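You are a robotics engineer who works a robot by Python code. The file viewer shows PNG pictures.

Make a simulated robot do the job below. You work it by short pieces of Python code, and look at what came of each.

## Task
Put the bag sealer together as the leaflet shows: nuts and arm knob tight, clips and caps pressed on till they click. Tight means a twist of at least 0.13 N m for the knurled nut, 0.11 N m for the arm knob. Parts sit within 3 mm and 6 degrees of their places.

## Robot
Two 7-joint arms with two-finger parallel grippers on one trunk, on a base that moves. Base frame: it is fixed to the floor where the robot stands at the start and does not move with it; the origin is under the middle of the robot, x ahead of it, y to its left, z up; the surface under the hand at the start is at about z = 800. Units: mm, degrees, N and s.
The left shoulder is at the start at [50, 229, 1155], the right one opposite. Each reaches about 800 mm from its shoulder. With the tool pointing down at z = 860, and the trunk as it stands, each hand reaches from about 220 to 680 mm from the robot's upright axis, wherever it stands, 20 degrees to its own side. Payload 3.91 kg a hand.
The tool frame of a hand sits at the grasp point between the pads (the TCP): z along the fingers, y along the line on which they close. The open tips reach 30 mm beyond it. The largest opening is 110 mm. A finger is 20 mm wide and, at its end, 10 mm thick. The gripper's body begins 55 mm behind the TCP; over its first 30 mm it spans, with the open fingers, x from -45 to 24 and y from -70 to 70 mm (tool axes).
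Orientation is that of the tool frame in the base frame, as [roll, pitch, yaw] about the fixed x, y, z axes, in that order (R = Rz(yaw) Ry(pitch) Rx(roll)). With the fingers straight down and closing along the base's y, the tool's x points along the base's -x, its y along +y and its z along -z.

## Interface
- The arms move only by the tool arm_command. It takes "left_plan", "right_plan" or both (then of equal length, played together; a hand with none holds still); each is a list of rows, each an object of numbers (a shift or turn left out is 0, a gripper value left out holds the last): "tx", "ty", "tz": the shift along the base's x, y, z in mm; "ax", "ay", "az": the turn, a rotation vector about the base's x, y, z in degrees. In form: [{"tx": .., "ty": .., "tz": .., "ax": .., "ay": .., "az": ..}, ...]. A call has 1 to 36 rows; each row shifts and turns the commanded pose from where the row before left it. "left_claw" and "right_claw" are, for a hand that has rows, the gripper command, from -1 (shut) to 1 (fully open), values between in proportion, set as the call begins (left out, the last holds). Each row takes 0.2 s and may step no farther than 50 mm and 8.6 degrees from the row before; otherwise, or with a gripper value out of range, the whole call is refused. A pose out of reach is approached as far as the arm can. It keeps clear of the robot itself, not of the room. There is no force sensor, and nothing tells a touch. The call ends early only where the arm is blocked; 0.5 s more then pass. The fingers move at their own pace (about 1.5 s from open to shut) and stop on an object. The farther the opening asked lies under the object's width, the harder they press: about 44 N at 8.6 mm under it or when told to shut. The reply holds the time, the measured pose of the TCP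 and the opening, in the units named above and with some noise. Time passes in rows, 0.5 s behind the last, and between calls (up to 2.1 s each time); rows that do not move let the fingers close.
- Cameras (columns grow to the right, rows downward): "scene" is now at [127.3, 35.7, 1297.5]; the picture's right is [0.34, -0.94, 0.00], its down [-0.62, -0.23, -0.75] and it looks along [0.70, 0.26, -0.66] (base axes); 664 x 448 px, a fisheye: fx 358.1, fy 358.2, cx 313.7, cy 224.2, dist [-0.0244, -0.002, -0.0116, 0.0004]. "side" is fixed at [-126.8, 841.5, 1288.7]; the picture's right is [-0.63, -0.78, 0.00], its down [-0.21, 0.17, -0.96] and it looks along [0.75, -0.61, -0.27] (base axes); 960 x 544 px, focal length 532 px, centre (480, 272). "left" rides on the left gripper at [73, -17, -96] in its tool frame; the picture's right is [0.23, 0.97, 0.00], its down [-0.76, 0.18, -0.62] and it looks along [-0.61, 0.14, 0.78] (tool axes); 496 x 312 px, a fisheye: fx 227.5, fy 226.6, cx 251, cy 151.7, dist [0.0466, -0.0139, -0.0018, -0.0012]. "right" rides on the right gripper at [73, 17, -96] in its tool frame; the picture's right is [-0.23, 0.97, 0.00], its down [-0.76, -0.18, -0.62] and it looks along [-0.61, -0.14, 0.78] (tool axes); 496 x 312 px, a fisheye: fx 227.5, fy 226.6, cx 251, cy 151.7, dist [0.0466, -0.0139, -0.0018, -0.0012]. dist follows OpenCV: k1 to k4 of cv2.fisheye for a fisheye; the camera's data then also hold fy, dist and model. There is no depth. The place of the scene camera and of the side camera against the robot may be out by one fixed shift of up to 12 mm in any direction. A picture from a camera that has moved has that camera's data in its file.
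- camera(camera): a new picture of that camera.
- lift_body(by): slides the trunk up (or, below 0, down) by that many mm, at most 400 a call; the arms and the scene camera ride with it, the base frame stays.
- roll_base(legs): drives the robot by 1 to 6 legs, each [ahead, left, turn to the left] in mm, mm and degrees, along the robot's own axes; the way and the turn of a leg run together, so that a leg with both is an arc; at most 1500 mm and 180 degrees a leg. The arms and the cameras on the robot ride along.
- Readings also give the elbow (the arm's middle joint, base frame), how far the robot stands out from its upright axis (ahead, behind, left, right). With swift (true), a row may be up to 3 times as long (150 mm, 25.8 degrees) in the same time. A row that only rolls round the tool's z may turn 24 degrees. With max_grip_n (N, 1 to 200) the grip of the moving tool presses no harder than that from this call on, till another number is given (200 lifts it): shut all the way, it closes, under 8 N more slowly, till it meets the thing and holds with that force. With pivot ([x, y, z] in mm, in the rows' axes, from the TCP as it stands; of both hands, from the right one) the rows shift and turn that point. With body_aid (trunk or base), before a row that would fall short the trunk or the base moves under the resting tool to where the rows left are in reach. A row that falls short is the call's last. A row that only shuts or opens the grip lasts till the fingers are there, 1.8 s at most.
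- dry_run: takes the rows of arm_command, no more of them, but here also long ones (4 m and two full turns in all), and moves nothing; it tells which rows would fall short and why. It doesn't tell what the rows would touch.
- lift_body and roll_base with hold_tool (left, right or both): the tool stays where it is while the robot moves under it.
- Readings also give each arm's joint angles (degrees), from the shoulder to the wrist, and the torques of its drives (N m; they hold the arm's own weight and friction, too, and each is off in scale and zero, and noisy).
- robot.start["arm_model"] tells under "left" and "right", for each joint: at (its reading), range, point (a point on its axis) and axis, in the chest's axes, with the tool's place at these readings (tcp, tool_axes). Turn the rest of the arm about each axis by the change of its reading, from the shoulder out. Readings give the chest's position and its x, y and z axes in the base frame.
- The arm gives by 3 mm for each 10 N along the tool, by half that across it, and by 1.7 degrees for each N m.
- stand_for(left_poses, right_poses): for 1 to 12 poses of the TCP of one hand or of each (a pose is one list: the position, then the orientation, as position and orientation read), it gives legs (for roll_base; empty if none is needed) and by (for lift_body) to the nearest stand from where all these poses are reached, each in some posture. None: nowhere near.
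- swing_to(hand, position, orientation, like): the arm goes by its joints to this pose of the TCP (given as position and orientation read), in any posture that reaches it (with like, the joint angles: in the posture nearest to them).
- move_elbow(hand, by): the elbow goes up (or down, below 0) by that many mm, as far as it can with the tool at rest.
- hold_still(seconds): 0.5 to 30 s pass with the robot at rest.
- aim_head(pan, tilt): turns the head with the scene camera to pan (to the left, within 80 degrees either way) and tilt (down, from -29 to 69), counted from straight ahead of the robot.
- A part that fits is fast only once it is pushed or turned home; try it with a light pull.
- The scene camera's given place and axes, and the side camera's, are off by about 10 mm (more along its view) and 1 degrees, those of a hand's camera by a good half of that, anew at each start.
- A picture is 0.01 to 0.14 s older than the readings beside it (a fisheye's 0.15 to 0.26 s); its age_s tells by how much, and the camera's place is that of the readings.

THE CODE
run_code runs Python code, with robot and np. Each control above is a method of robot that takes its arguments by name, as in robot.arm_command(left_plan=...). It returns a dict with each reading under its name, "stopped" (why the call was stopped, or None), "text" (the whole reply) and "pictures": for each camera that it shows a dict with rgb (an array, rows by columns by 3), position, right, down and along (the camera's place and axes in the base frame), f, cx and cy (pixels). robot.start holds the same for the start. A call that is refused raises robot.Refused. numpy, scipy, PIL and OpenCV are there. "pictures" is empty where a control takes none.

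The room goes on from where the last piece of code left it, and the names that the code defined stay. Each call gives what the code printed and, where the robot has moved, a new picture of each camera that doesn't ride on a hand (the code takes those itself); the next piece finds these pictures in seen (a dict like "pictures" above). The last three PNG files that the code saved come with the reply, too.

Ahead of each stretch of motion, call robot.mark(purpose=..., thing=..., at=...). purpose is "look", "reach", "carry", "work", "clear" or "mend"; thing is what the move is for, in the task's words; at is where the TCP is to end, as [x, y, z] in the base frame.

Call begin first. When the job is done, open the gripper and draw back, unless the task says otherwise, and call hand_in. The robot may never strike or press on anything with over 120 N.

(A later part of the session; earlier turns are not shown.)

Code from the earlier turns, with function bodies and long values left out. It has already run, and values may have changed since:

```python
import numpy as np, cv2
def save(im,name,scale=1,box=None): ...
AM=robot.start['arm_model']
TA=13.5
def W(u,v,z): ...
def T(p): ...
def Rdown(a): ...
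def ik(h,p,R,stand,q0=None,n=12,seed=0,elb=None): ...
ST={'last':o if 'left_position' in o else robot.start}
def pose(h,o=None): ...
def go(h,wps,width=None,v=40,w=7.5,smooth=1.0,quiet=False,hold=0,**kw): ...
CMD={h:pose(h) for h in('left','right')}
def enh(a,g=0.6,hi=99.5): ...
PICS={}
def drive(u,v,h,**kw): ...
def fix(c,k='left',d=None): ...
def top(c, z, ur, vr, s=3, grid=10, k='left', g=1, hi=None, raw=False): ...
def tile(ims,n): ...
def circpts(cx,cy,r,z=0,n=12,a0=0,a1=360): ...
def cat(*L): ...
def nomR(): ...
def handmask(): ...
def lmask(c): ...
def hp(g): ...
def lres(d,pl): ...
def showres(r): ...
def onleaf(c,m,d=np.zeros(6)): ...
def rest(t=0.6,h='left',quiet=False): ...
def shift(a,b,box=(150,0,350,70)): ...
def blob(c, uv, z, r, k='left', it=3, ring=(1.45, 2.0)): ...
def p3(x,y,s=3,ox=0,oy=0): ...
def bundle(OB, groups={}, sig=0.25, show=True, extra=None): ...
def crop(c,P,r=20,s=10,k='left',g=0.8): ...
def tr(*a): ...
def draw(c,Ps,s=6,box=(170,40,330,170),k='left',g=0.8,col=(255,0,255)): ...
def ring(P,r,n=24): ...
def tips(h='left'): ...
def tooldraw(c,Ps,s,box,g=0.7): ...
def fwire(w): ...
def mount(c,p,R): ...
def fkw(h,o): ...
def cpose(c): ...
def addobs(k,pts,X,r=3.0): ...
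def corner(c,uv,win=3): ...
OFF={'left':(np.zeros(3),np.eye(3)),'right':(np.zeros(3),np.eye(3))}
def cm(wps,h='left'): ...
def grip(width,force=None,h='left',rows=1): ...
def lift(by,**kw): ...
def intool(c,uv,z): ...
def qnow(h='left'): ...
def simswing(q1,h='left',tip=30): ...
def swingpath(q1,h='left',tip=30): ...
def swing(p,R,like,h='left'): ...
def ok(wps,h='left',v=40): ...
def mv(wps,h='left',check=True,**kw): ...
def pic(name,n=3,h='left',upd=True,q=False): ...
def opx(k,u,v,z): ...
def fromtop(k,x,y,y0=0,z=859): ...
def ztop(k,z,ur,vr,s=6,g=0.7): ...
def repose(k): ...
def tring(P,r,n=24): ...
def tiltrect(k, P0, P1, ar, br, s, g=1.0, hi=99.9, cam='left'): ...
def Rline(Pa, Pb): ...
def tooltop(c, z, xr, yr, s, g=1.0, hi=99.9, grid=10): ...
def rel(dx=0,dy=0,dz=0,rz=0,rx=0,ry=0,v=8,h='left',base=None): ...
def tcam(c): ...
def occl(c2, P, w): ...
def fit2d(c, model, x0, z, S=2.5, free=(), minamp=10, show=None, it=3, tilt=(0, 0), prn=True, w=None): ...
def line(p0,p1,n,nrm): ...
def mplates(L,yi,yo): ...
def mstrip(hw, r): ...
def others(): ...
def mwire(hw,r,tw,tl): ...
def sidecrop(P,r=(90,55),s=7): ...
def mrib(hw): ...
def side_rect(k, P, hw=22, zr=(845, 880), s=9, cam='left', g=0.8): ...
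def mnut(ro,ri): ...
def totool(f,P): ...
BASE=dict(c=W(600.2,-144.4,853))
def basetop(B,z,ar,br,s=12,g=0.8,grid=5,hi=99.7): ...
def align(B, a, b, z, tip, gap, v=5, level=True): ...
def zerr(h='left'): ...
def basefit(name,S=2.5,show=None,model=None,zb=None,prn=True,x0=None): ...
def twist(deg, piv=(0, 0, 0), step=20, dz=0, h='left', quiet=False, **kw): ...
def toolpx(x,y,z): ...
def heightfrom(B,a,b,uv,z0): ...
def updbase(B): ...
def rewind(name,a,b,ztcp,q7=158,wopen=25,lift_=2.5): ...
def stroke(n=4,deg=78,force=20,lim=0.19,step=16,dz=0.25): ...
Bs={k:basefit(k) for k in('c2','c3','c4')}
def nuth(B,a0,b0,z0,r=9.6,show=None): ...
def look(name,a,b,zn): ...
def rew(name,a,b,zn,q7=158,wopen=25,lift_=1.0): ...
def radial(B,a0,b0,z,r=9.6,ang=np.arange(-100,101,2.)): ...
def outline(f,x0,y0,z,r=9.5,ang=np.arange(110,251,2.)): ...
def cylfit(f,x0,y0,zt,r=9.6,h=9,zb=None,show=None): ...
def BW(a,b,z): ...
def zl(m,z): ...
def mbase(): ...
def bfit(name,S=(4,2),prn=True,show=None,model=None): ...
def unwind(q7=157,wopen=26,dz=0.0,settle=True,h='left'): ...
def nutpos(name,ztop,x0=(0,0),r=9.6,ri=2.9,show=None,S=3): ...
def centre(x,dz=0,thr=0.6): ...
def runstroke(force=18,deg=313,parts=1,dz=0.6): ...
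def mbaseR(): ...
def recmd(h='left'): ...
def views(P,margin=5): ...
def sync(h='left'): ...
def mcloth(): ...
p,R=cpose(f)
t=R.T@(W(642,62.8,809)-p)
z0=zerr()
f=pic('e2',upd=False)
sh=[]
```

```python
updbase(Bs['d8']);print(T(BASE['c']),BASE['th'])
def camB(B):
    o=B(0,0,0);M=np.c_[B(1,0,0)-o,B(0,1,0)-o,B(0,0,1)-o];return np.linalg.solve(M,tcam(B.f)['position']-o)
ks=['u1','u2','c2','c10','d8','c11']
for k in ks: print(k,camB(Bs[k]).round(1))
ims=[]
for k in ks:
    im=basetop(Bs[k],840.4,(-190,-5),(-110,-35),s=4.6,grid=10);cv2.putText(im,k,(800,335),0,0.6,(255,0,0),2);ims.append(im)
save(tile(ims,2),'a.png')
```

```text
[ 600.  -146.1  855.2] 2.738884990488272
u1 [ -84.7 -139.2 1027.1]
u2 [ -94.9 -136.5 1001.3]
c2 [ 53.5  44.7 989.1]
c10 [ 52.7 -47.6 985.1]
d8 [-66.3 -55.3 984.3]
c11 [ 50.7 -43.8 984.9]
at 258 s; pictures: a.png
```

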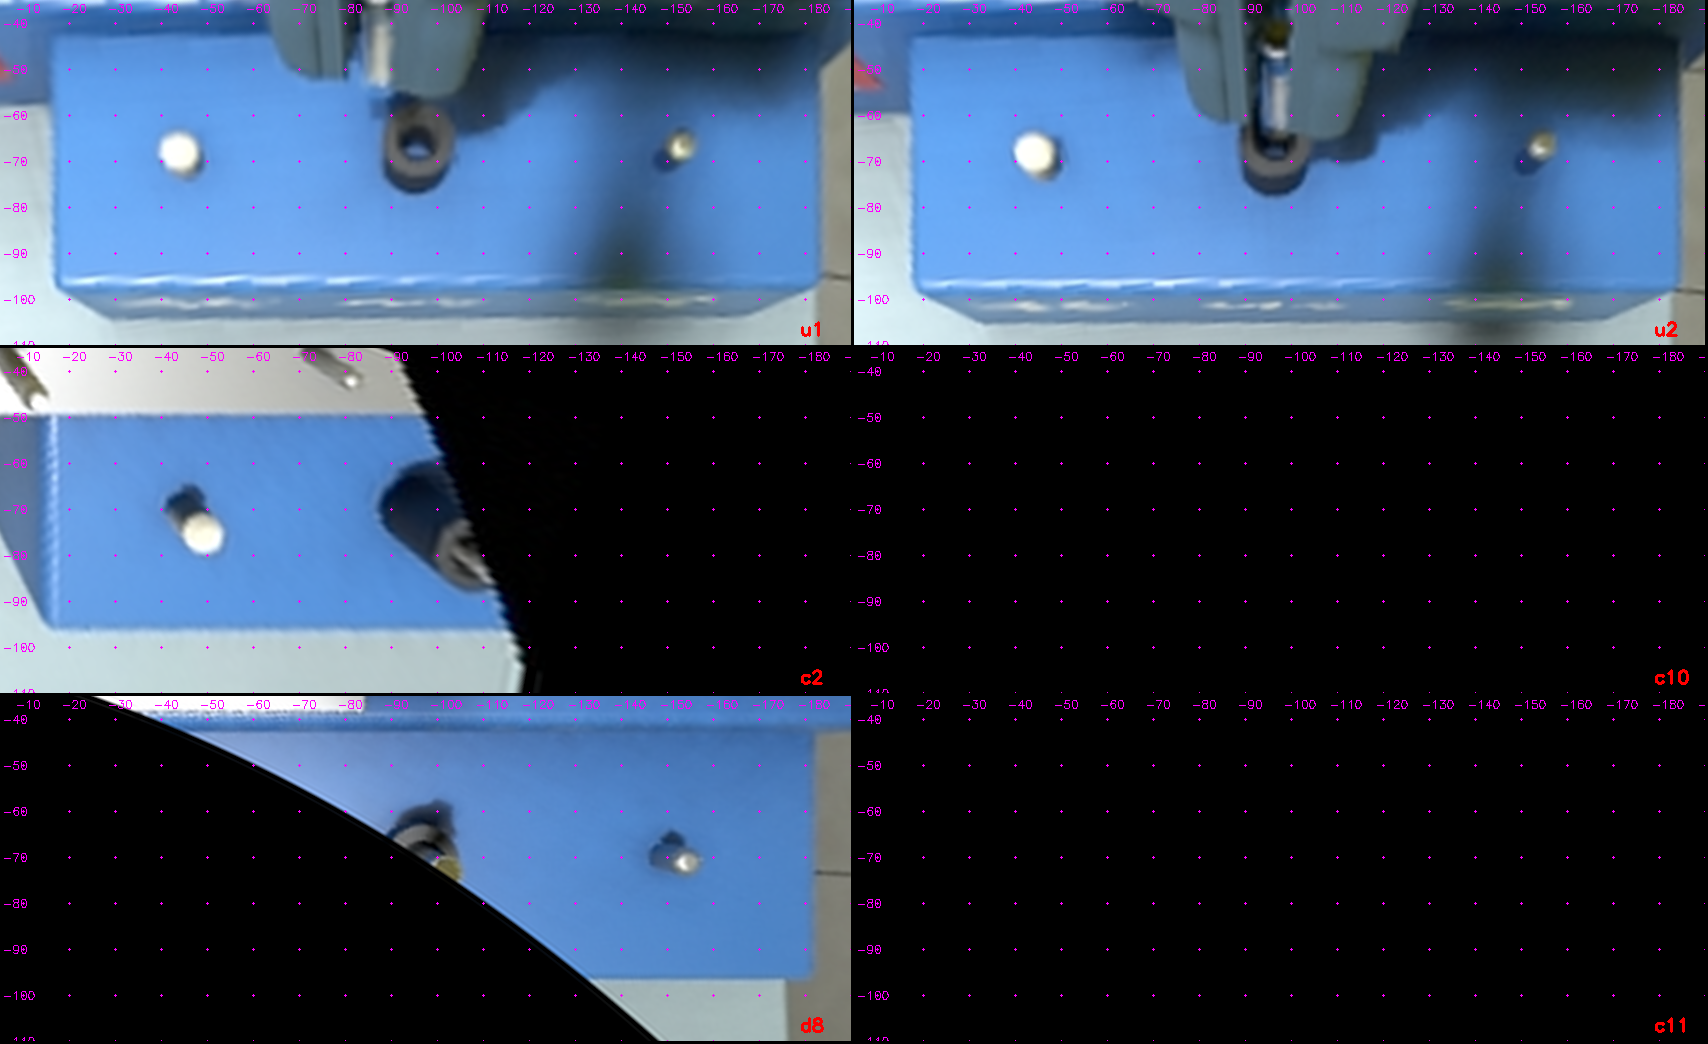

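```python
yw=90-BASE['th']
mv([(W(642,62,895),None,14),(W(636,30,916),Rdown(165),30),(BW(12,2,918),Rdown(yw+2),30),(BW(0,0,905),Rdown(yw),10)],hold=3,w=6)
f=pic('e3');sh=[]
x=fit2d(f,mcloth,[0,0,0],29.3,S=3,minamp=5,show=sh)
save(tooldraw(f,sh[0],3,(0,0,496,312)),'a.png')
```

```text
t=263.5 uvz=[ 599.1 -146.4  904.8] err=[-1.8  0.2  0.5] rerr=[-0.14, -0.21, -0.15] yaw=87.30 w=75.6 q=[74.4, 41.9, -77.1, 98.7, 78.7, -93.9, -4.8] elb=[ 568.8  152.7 1075.7] tq=[13.35, 1.88, 5.62, 1.44, 0.06, -0.05, -0.01] stop=None
[e3] uvz=[599.95, -147.0, 904.87] yaw=87.37 lean(u,v)=[0.29, -0.05] off=[-1.  -0.4  0.6] cam-read=[ 1.5 -0.2 -0.1]
fit [0.21, -0.18, 0.01] +- [0.08, 0.04, 0.05] n 77 med px 0.24
at 264 s; pictures: scene, side, a.png
```

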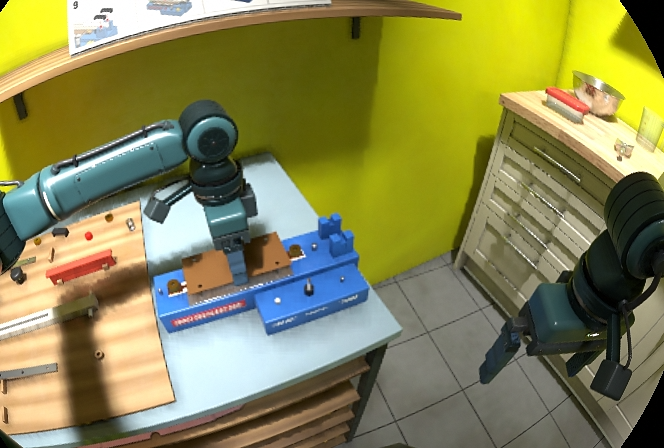

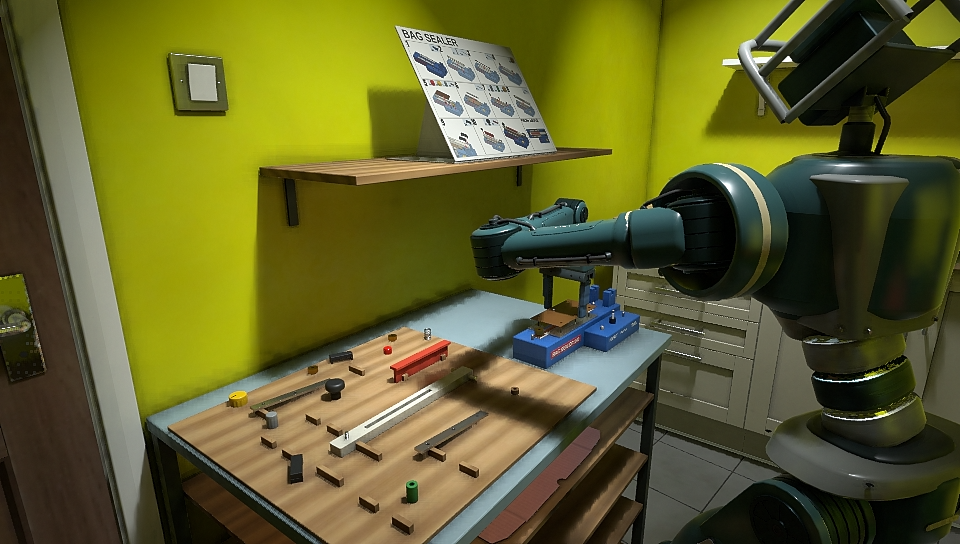

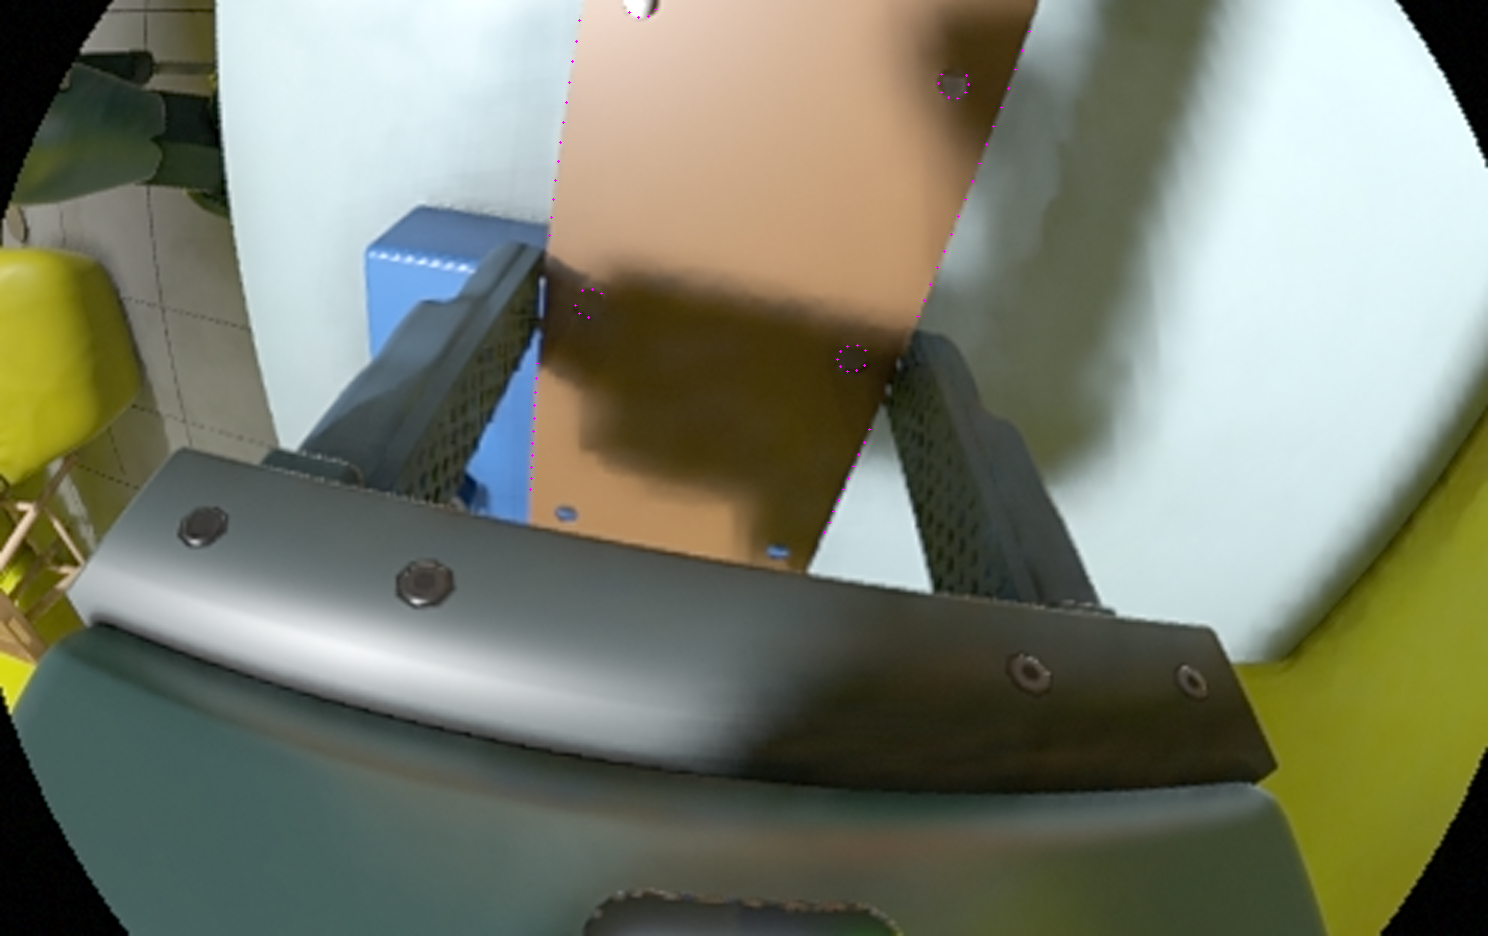

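```python
def Bpred(name):
    f=PICS[name];p,R=cpose(f)
    def B(a,b,z): return R.T@(BW(a,b,z)-p)
    B.f=f;return B
f=pic('e3',n=8,upd=False,q=True);Bp=Bpred('e3');print(Bp(0,0,871),Bp(60,0,871)-Bp(0,0,871))
ims=[basetop(Bp,840.4,(-100,10),(-110,-35),s=7,grid=10)]
for x_,y_ in((60,-28),(60,28),(0,-28),(0,28)):
    im=tooltop(f,29.6,(x_-7,x_+7),(y_-7,y_+7),22,g=0.8,hi=97,grid=0.01 if False else 100)
    c2=tcam(f);P=Bp(x_,y_,871 if x_==0 else 866.2);Q=c2['position']+(P-c2['position'])*(29.6-c2['position'][2])/(P[2]-c2['position'][2])
    cv2.circle(im,(int((x_+7-Q[0])*22),int((y_+7-Q[1])*22)),int(22*(2.5 if x_==0 else 2)),(255,0,255),1);ims.append(im)
save(ims[0],'a.png');save(tile(ims[1:],4),'b.png')
```

```text
[ 0.9 -0.1 33.9] [60.   0.1 -0. ]
at 264 s; pictures: a.png, b.png
```

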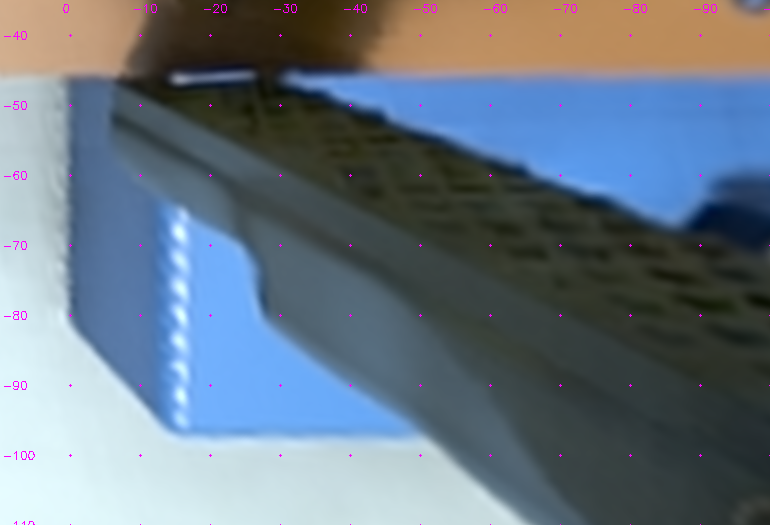

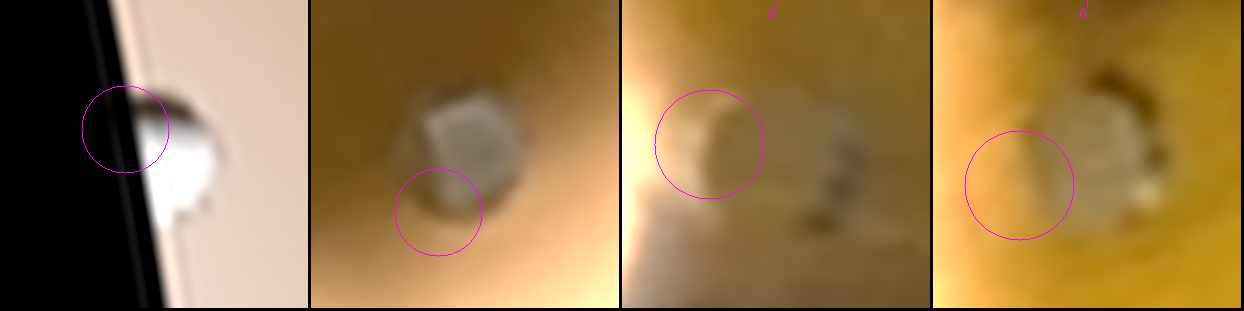

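```python
go('left',[rel(1.1,-0.5,2.5,v=3),rel(1.1,-0.5,7.0,v=2.5)],hold=3)
f=pic('e4',n=8,upd=False);sh=[]
x=fit2d(f,mcloth,[0.2,-0.15,0],29.3,S=3,minamp=5,show=sh)
Bp=Bpred('e4');ims=[]
for x_,y_ in((60,-28),(60,28),(0,-28),(0,28),(-60,28)):
    ims.append(tooltop(f,29.6,(x_-8,x_+8),(y_-8,y_+8),20,g=0.8,hi=97,grid=100))
save(tooldraw(f,sh[0],3,(0,0,496,312)),'a.png');save(tile(ims,5),'b.png')
```

```text
t=265.0 uvz=[ 598.2 -142.7  899.2] err=[-2.3  2.8  1.9] rerr=[-0.14, -0.21, -0.15] yaw=87.30 w=75.6 q=[73.7, 42.2, -77.4, 99.1, 78.1, -93.3, -4.6] elb=[ 570.1  154.4 1072.6] tq=[13.93, 1.72, 5.55, 1.29, 0.05, -0.06, -0.02] stop=None
[e4] uvz=[598.56, -144.4, 899.03] yaw=87.33 lean(u,v)=[0.33, 0.01] off=[-1.9  1.1  1.8] cam-read=[ 0.4 -2.4 -0.5]
fit [0.23, -0.16, -0.02] +- [0.06, 0.04, 0.05] n 73 med px 0.18
at 265 s; pictures: scene, side, a.png, b.png
```

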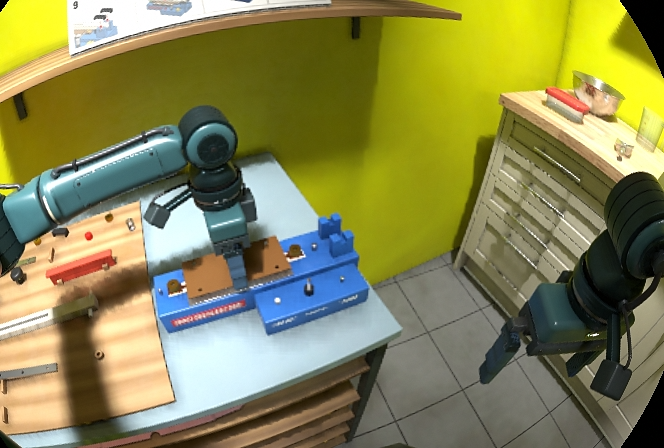

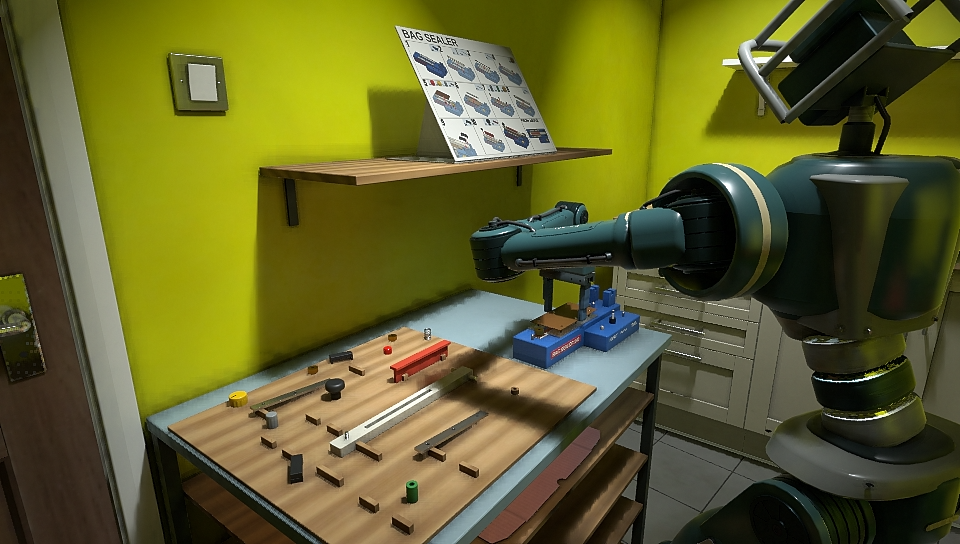

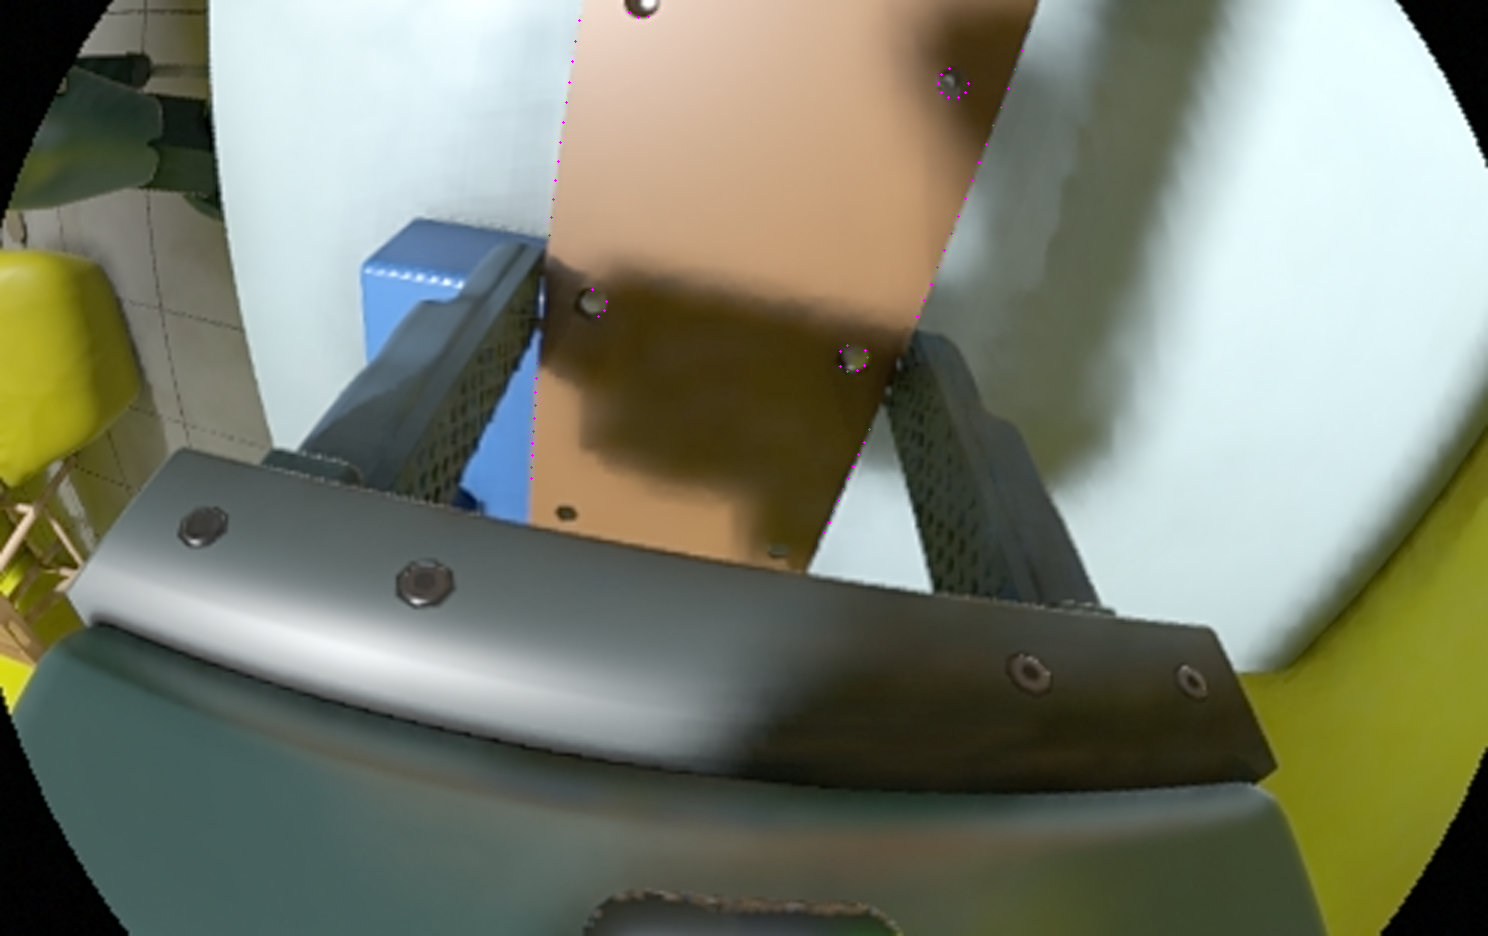

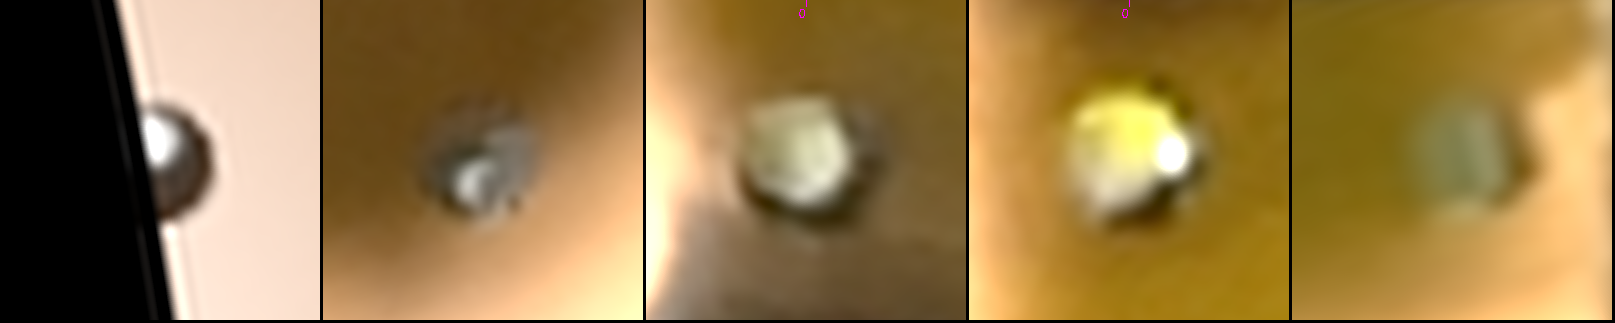

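```python
go('left',[rel(0.2,0.5,2,v=2.5),rel(0.2,0.5,13.0,v=3)],hold=3)
f=pic('e5',n=5,upd=False);sh=[]
x=fit2d(f,mcloth,[0.2,-0.15,0],29.3,S=3,minamp=5,show=sh)
save(tooldraw(f,sh[0],3,(0,0,496,312)),'a.png')
```

```text
t=266.9 uvz=[ 598.6 -144.8  886.9] err=[-2.4  0.6  2.6] rerr=[-0.04, -0.21, -0.15] yaw=87.30 w=75.6 q=[72.5, 42.1, -77.9, 98.8, 76.9, -92.1, -4.6] elb=[ 567.7  156.2 1068.2] tq=[12.53, 1.31, 4.95, 2.42, 0.66, -0.24, 0.01] stop=None
[e5] uvz=[598.56, -145.59, 887.37] yaw=87.40 lean(u,v)=[0.42, -0.03] off=[-2.4 -0.3  3.1] cam-read=[-0.5 -0.7  0.7]
fit [0.3, -0.24, 0.14] +- [0.07, 0.04, 0.05] n 59 med px 0.3
at 267 s; pictures: scene, side, a.png
```

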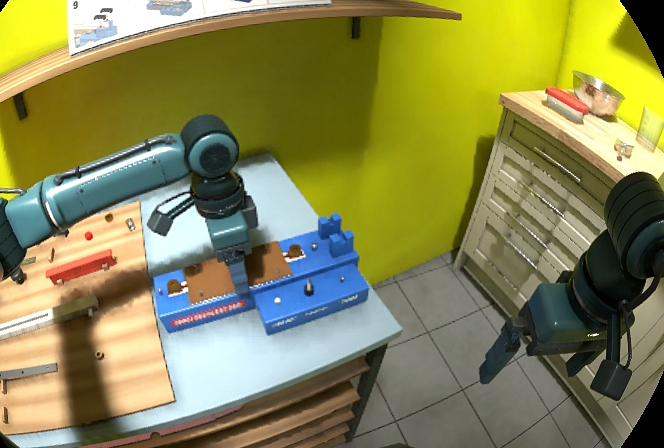

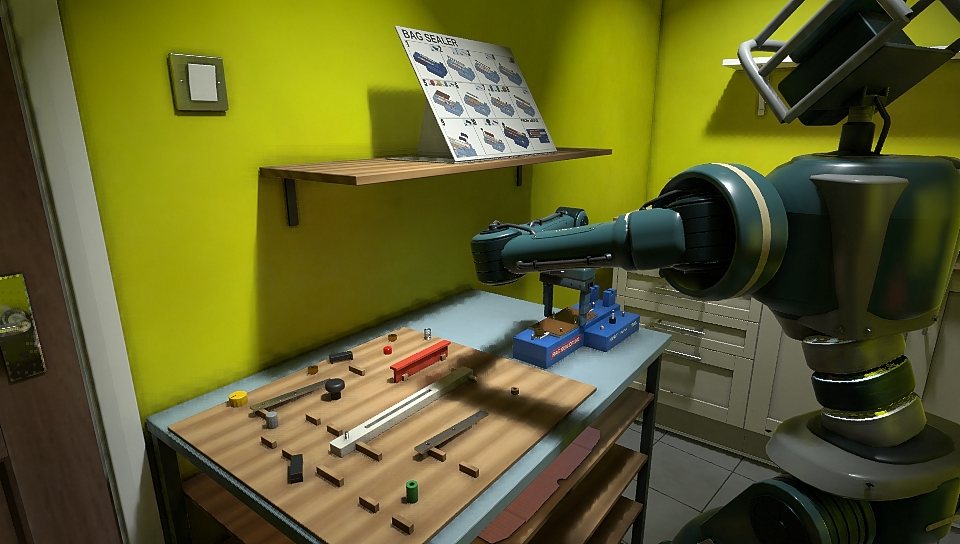

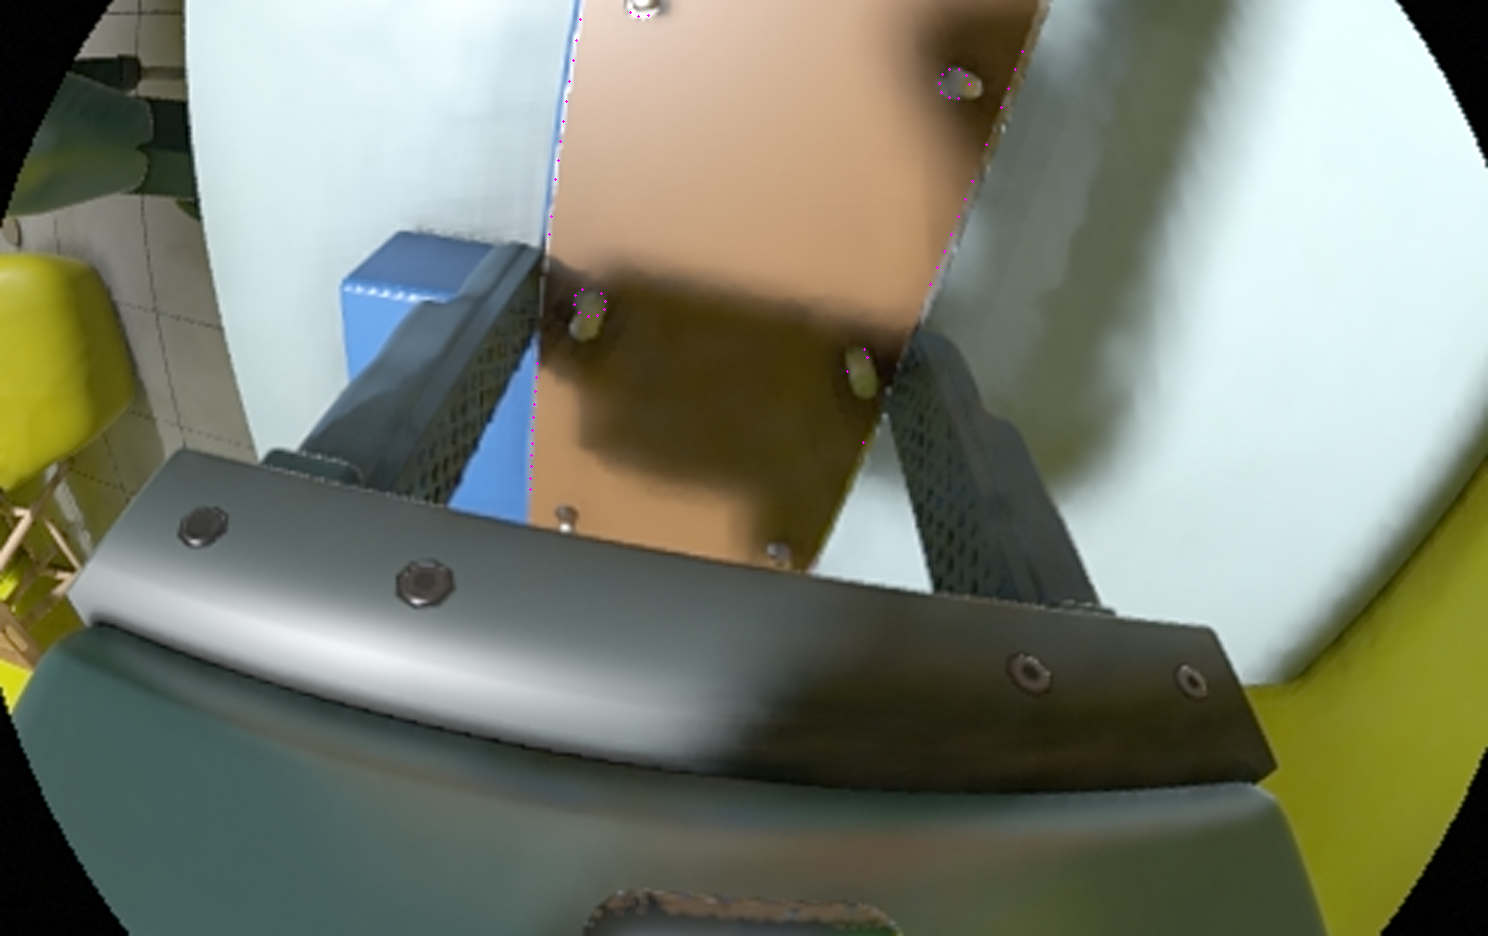

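```python
print(np.array(AM['left']['range']).tolist());print(np.round(AM['left']['axis'],2).tolist());print(np.round(AM['left']['point']).tolist(),AM['left']['at'])
TG=dict(red=(871,135,843),grey=(806,444,850),dial=(917,438,845),fbar=(862,375,846),spring=(850,27,850),n3=(914,290,842),n4=(910,85,842),cl1=(927,220,845),cl2=(679,495,845),knob=(800,328,855),rbar=(759,145,865),arm=(668,270,845),buf=(508,428,850),nbar=(560,287,843),lamp=(528,-188,875),shaft=(523,-292,875),fork=(613,-315,915),peg1=(606,-20,940),mid=(600,-146,890))
def st(u,v,h,z): p=W(u,v,0);return [p[0],p[1],z,h+TA]
for S_ in [(131,225,-74,1080),(131,225,-62,1080)]:
    print(S_)
    for k,P in TG.items():
        s=ik('left',W(*P),Rdown(180),st(*S_),q0=np.array([70,90,-80,60,80,-85,0.]),n=1,elb=1070)
        print('  ',k,[(x[0].round().astype(int).tolist(),T(x[1]).round().astype(int).tolist()) for x in s])
```

```text
[[-66.0, 170.0], [-23.0, 147.0], [-147.0, 147.0], [2.0, 144.0], [-164.0, 164.0], [-115.0, 115.0], [-172.0, 172.0]]
[[0.0, -1.0, 0.0], [0.96, 0.0, -0.29], [-0.15, -0.86, -0.49], [0.21, 0.46, -0.86], [-0.68, 0.7, 0.21], [-0.72, -0.69, 0.0], [0.0, 0.0, 1.0]]
[[50.0, 165.0, 0.0], [50.0, 229.0, 0.0], [64.0, 309.0, 46.0], [115.0, 490.0, 155.0], [194.0, 433.0, 144.0], [332.0, 290.0, 101.0], [332.0, 290.0, 46.0]] [-16.58, 121.01, 26.53, 127.5, 118.1, -77.73, 46.11]
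(131, 225, -74, 1080)
   red [([92, 97, -101, 71, 93, -82, 48], [658, 343, 1076])]
   grey [([86, 138, -98, 82, 95, -79, 17], [518, 510, 1093])]
   dial [([93, 113, -103, 39, 97, -83, 0], [619, 418, 1070])]
   fbar [([92, 124, -99, 72, 91, -83, 22], [578, 466, 1071])]
   spring [([76, 83, -81, 67, 90, -84, 58], [674, 269, 1069])]
   n3 [([93, 107, -102, 58, 94, -82, 24], [635, 394, 1072])]
   n4 [([76, 83, -84, 51, 94, -83, 42], [674, 268, 1068])]
   cl1 [([92, 98, -102, 53, 96, -82, 29], [657, 346, 1075])]
   cl2 [([35, 145, -120, 104, 152, -34, -17], [509, 434, 1275])]
   knob [([92, 131, -97, 94, 88, -85, 37], [548, 491, 1071])]
   rbar [([94, 111, -97, 104, 88, -87, 67], [623, 413, 1072])]
   arm [([92, 141, -100, 127, 84, -84, 60], [502, 518, 1071])]
   buf [([-64, 121, -97, 141, 94, 70, 52], [665, 194, 1145])]
   nbar []
   lamp [([87, 49, -88, 90, 88, -89, 115], [638, 92, 1069])]
   shaft [([88, 29, -88, 57, 88, -89, 102], [568, 5, 1069])]
   fork [([88, 16, -59, 19, 61, -97, 74], [514, -32, 1078])]
   peg1 [([74, 82, -63, 116, 93, -101, 107], [674, 267, 1072])]
   mid [([86, 60, -84, 92, 88, -92, 106], [661, 148, 1069])]
(131, 225, -62, 1080)
   red [([82, 77, -89, 64, 91, -83, 49], [661, 348, 1068])]
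   grey [([92, 123, -98, 85, 89, -84, 24], [526, 549, 1071])]
   dial [([92, 98, -104, 43, 98, -82, 7], [619, 454, 1074])]
   fbar [([94, 107, -100, 73, 91, -83, 28], [589, 495, 1072])]
   spring [([86, 61, -92, 55, 92, -85, 56], [666, 263, 1068])]
   n3 [([67, 89, -77, 55, 95, -82, 28], [642, 411, 1074])]
   n4 [([86, 60, -96, 37, 96, -83, 39], [665, 256, 1067])]
   cl1 [([81, 78, -88, 47, 93, -84, 31], [660, 354, 1067])]
   cl2 [([69, 145, -100, 109, 100, -64, 23], [421, 581, 1163])]
   knob [([93, 113, -98, 94, 88, -85, 43], [567, 517, 1071])]
   rbar [([76, 91, -80, 99, 89, -85, 70], [638, 419, 1079])]
   arm [([92, 120, -101, 125, 84, -83, 68], [539, 539, 1071])]
   buf []
   nbar []
   lamp [([88, 29, -89, 76, 88, -89, 109], [605, 103, 1069])]
   shaft [([88, 0, -86, 25, 85, -90, 87], [487, 6, 1069])]
   fork []
   peg1 [([85, 62, -74, 106, 91, -101, 106], [667, 268, 1070])]
   mid [([87, 40, -86, 78, 87, -92, 101], [636, 152, 1069])]
at 267 s; pictures: none, as the robot has not moved
```

```python
robot.mark(purpose='clear',thing='cloth',at=[float(x) for x in BW(0,0,940)])
go('left',[],width=86,hold=1,quiet=True);sync()
mv([(BW(0,0,905),None,15),(BW(25,0,942),None,25)],width=86,hold=2)
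f=pic('e6',upd=False);B=bfit('e6',model=lambda:zl(mcloth(),0.6),prn=True)
save(enh(f['rgb'],0.9),'a.png',3)
```

```text
t=269.4 uvz=[ 602.6 -119.8  941.7] err=[ 1.6  0.6 -0.1] rerr=[-0.14, -0.21, -0.15] yaw=87.30 w=85.8 q=[77.6, 46.9, -75.4, 102.9, 82.5, -97.1, -5.3] elb=[ 567.9  180.7 1101.9] tq=[12.96, 0.53, 5.53, 0.62, 0.0, -0.08, -0.01] stop=None
[e6] uvz=[603.15, -120.85, 942.78] yaw=87.37 lean(u,v)=[0.45, -0.19] off=[ 2.2 -0.5  1. ] cam-read=[ 0.8 -1.1  2. ]
  [e6] base centre [599.61, -145.94, 855.2] turn vs table 2.58
fit [-24.95, -3.14, -0.14] +- [0.04, 0.05, 0.05] n 112 med px 0.24
  [e6] base centre [599.55, -145.92, 855.2] turn vs table 2.49
at 269 s; pictures: scene, side, a.png
```

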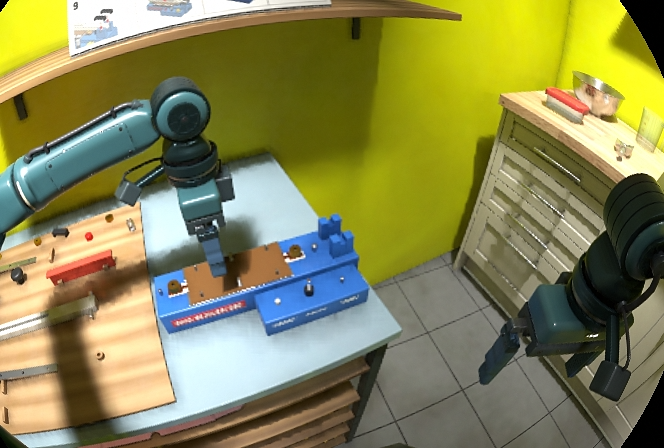

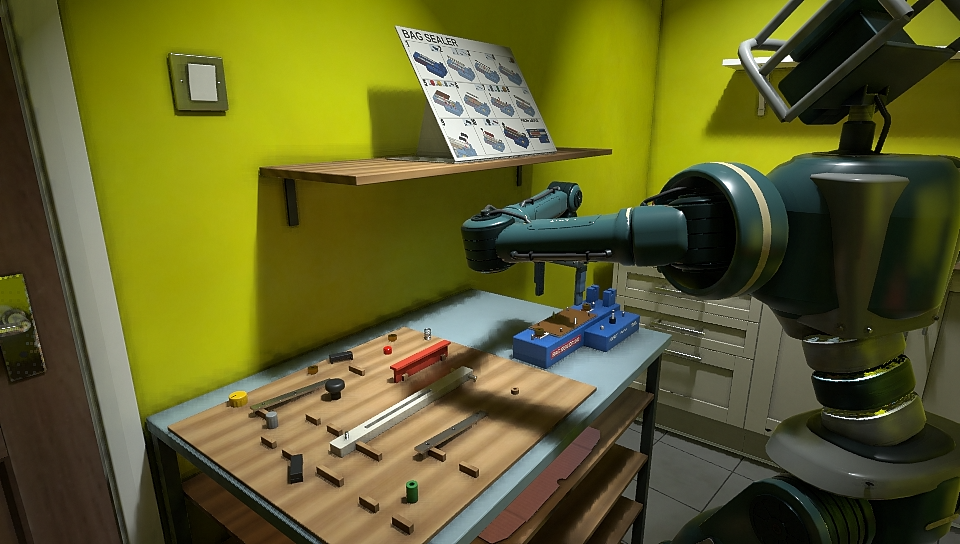

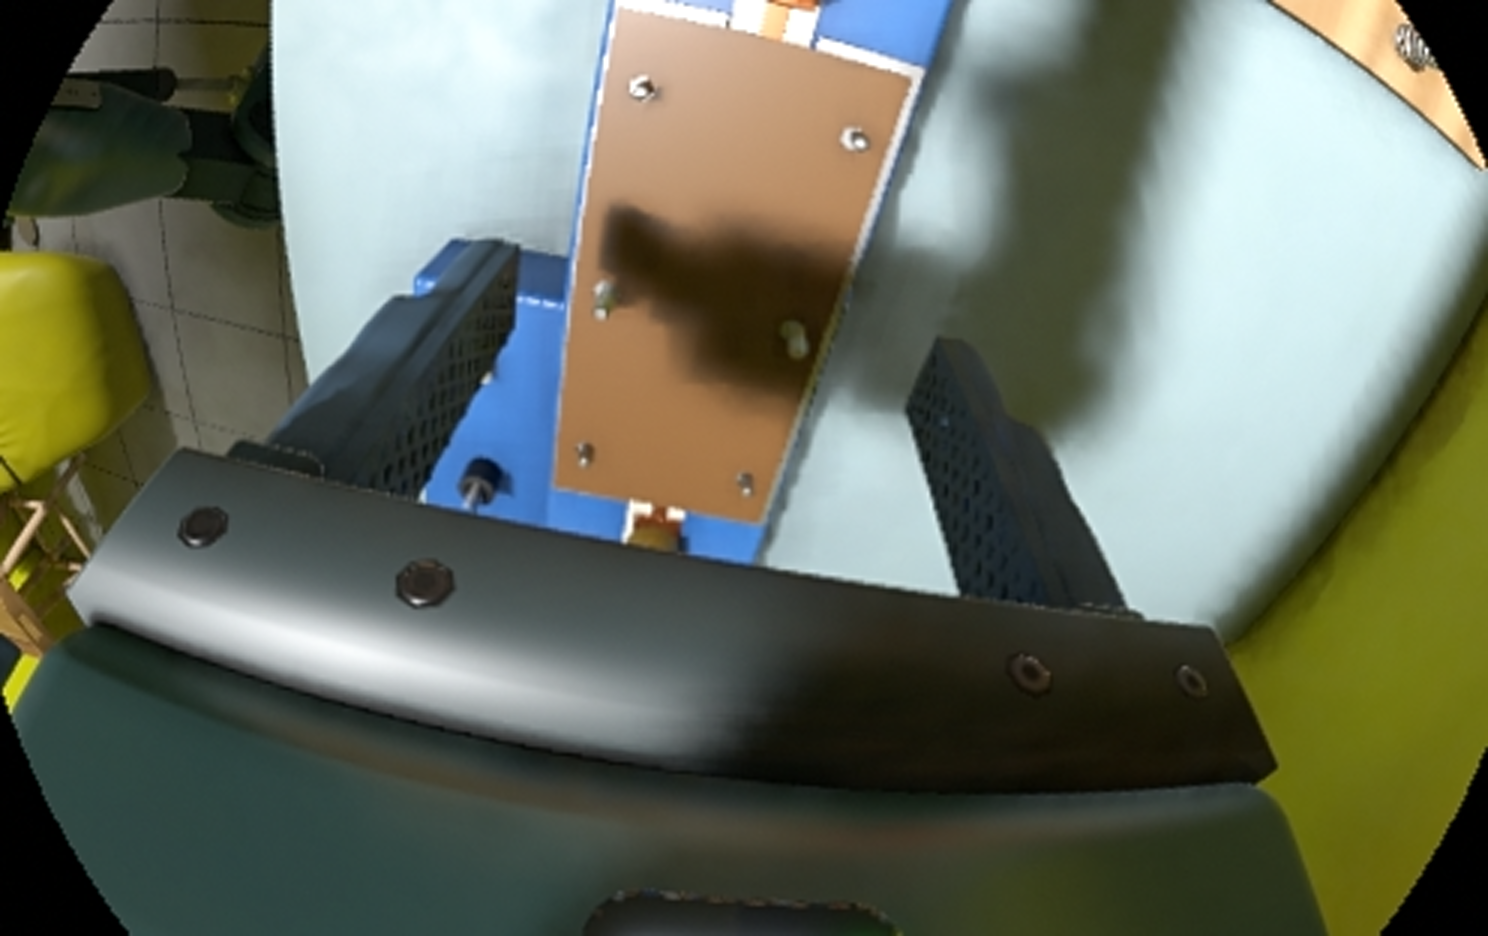

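```python
robot.mark(purpose='reach',thing='red lamp cap',at=[float(x) for x in W(871,135,843)])
lift(-75,hold_tool='left')
drive(130,205,-74)
sync();print(ST['last']['text'])
```

```text
chest z 1064.7
t=271.1 uvz=[ 602.5 -119.6  944.3] err=[0. 0. 0.] rerr=[0.0, 0.0, 0.0] yaw=87.30 w=85.8 q=[85.8, 45.6, -71.9, 101.5, 89.7, -105.3, -4.5] elb=[ 572.4  168.8 1052.3] tq=[12.5, -0.07, 5.01, 0.24, -0.13, 0.1, -0.03] stop=None
base [134.7 206. ] -74.1 chest z 1063.3 None
t=273.3 uvz=[ 458.2 -183.3  942.8] err=[0. 0. 0.] rerr=[0.0, 0.0, 0.0] yaw=45.90 w=85.8 q=[85.7, 45.6, -72.0, 101.5, 89.6, -105.2, -4.4] elb=[ 625.    51.8 1053.3] tq=[12.82, 0.31, 5.36, 0.32, -0.05, 0.07, -0.02] stop=None
time: 273.3
left_position: [488.3, -71.3, 942.8]
left_orientation: [179.5, 0.0, 59.4]
left_width: 85.8
left_joint angles: [85.7, 45.6, -72.0, 101.5, 89.6, -105.2, -4.4]
left_joint torques: [12.82, 0.31, 5.36, 0.32, -0.05, 0.07, -0.02]
left_elbow: [595.6, 196.3, 1053.3]
right_position: [45.9, -122.3, 892.7]
right_orientation: [-180.0, 0.2, 119.2]
right_width: 110.2
right_joint angles: [95.9, 61.2, -91.9, 140.8, -85.7, 89.8, -100.5]
right_joint torques: [9.74, -0.86, 5.25, 0.19, 0.02, 0.22, -0.12]
right_elbow: [-242.3, -198.7, 1081.5]
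trunk travel left (down, up): [-284.0, 219.0]
robot x, y, heading: [82.9, 231.8, -60.6]
stands out: [522.0, 295.0, 507.0, 549.0]
chest position: [78.6, 229.2, 1063.3]
chest axes: [[0.4877, -0.873, 0.0009], [0.873, 0.4877, -0.0005], [0.0, 0.001, 1.0]]
head pan, tilt: [8.1, 42.1]
at 273 s; pictures: scene, side
```

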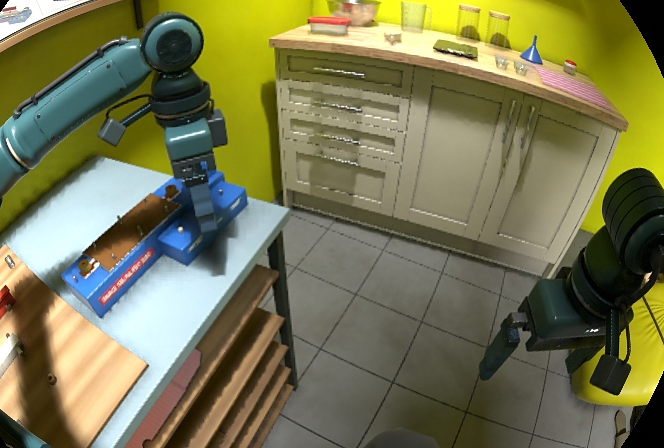

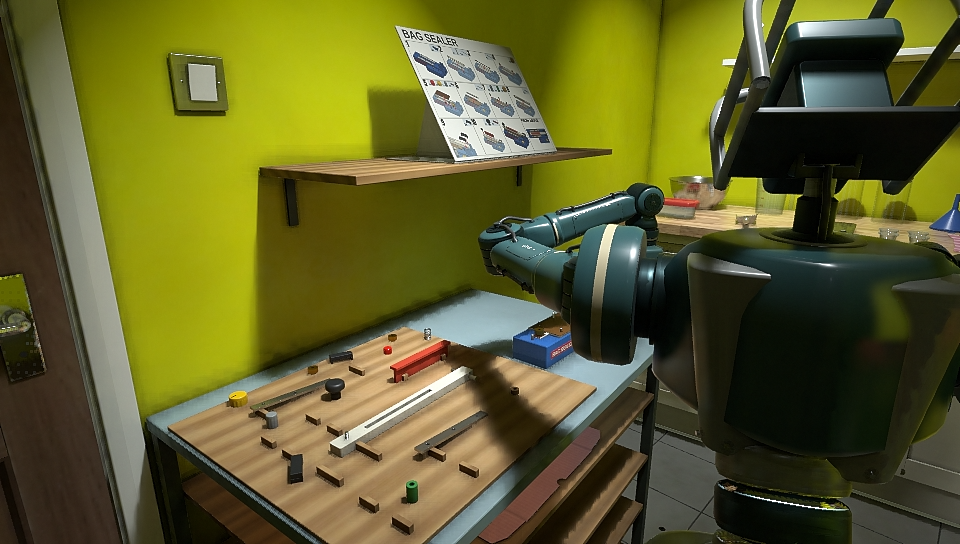

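```python
robot.mark(purpose='look',thing='parts on the board',at=[float(x) for x in pose('left')[0]])
o=robot.aim_head(pan=58,tilt=36);ST['last']=o
for nm,P in(('red',(871,135,815)),('grey',(806,444,815)),('dial',(917,438,815)),('fbar',(862,375,815)),('spring',(850,27,815)),('n3',(914,290,815)),('clip',(927,220,815))):
    print(nm,[(x[1],x[0],x[2]) for x in views(W(*P))[:8]])
ks=[x[1] for x in views(W(871,135,815))[:6]];ims=[]
for k in ks:
    im=top(PICS[k],820,(830,940),(10,170),3.6,10,g=0.8,hi=99.5);cv2.putText(im,k+str(T(fix(PICS[k])['position']).round()),(300,385),0,0.5,(255,0,0),2);ims.append(im)
save(tile(ims,3),'a.png')
```

```text
red [('w1', 256, 44), ('c3', 383, 27), ('f1', 437, 40), ('L1', 553, 39)]
grey [('s2', 259, 35), ('s1', 305, 47), ('u1', 786, 16)]
dial [('s1', 389, 35), ('f1', 562, 30)]
fbar [('s2', 313, 28), ('s1', 352, 40), ('f1', 493, 35)]
spring [('n6', 334, 31), ('n8', 336, 31), ('s9', 337, 40), ('c3', 343, 31), ('w10', 347, 39), ('b1', 392, 45), ('d8', 424, 24), ('L1', 515, 42)]
n3 [('w2', 173, 46), ('w3', 188, 49), ('w1', 216, 55), ('s3', 353, 21), ('s5', 360, 26), ('s1', 416, 33), ('f1', 496, 34)]
clip [('w2', 192, 40), ('w3', 207, 43), ('w1', 238, 48), ('s5', 389, 24), ('s1', 456, 29), ('f1', 489, 35)]
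at 275 s; pictures: scene, side, a.png
```

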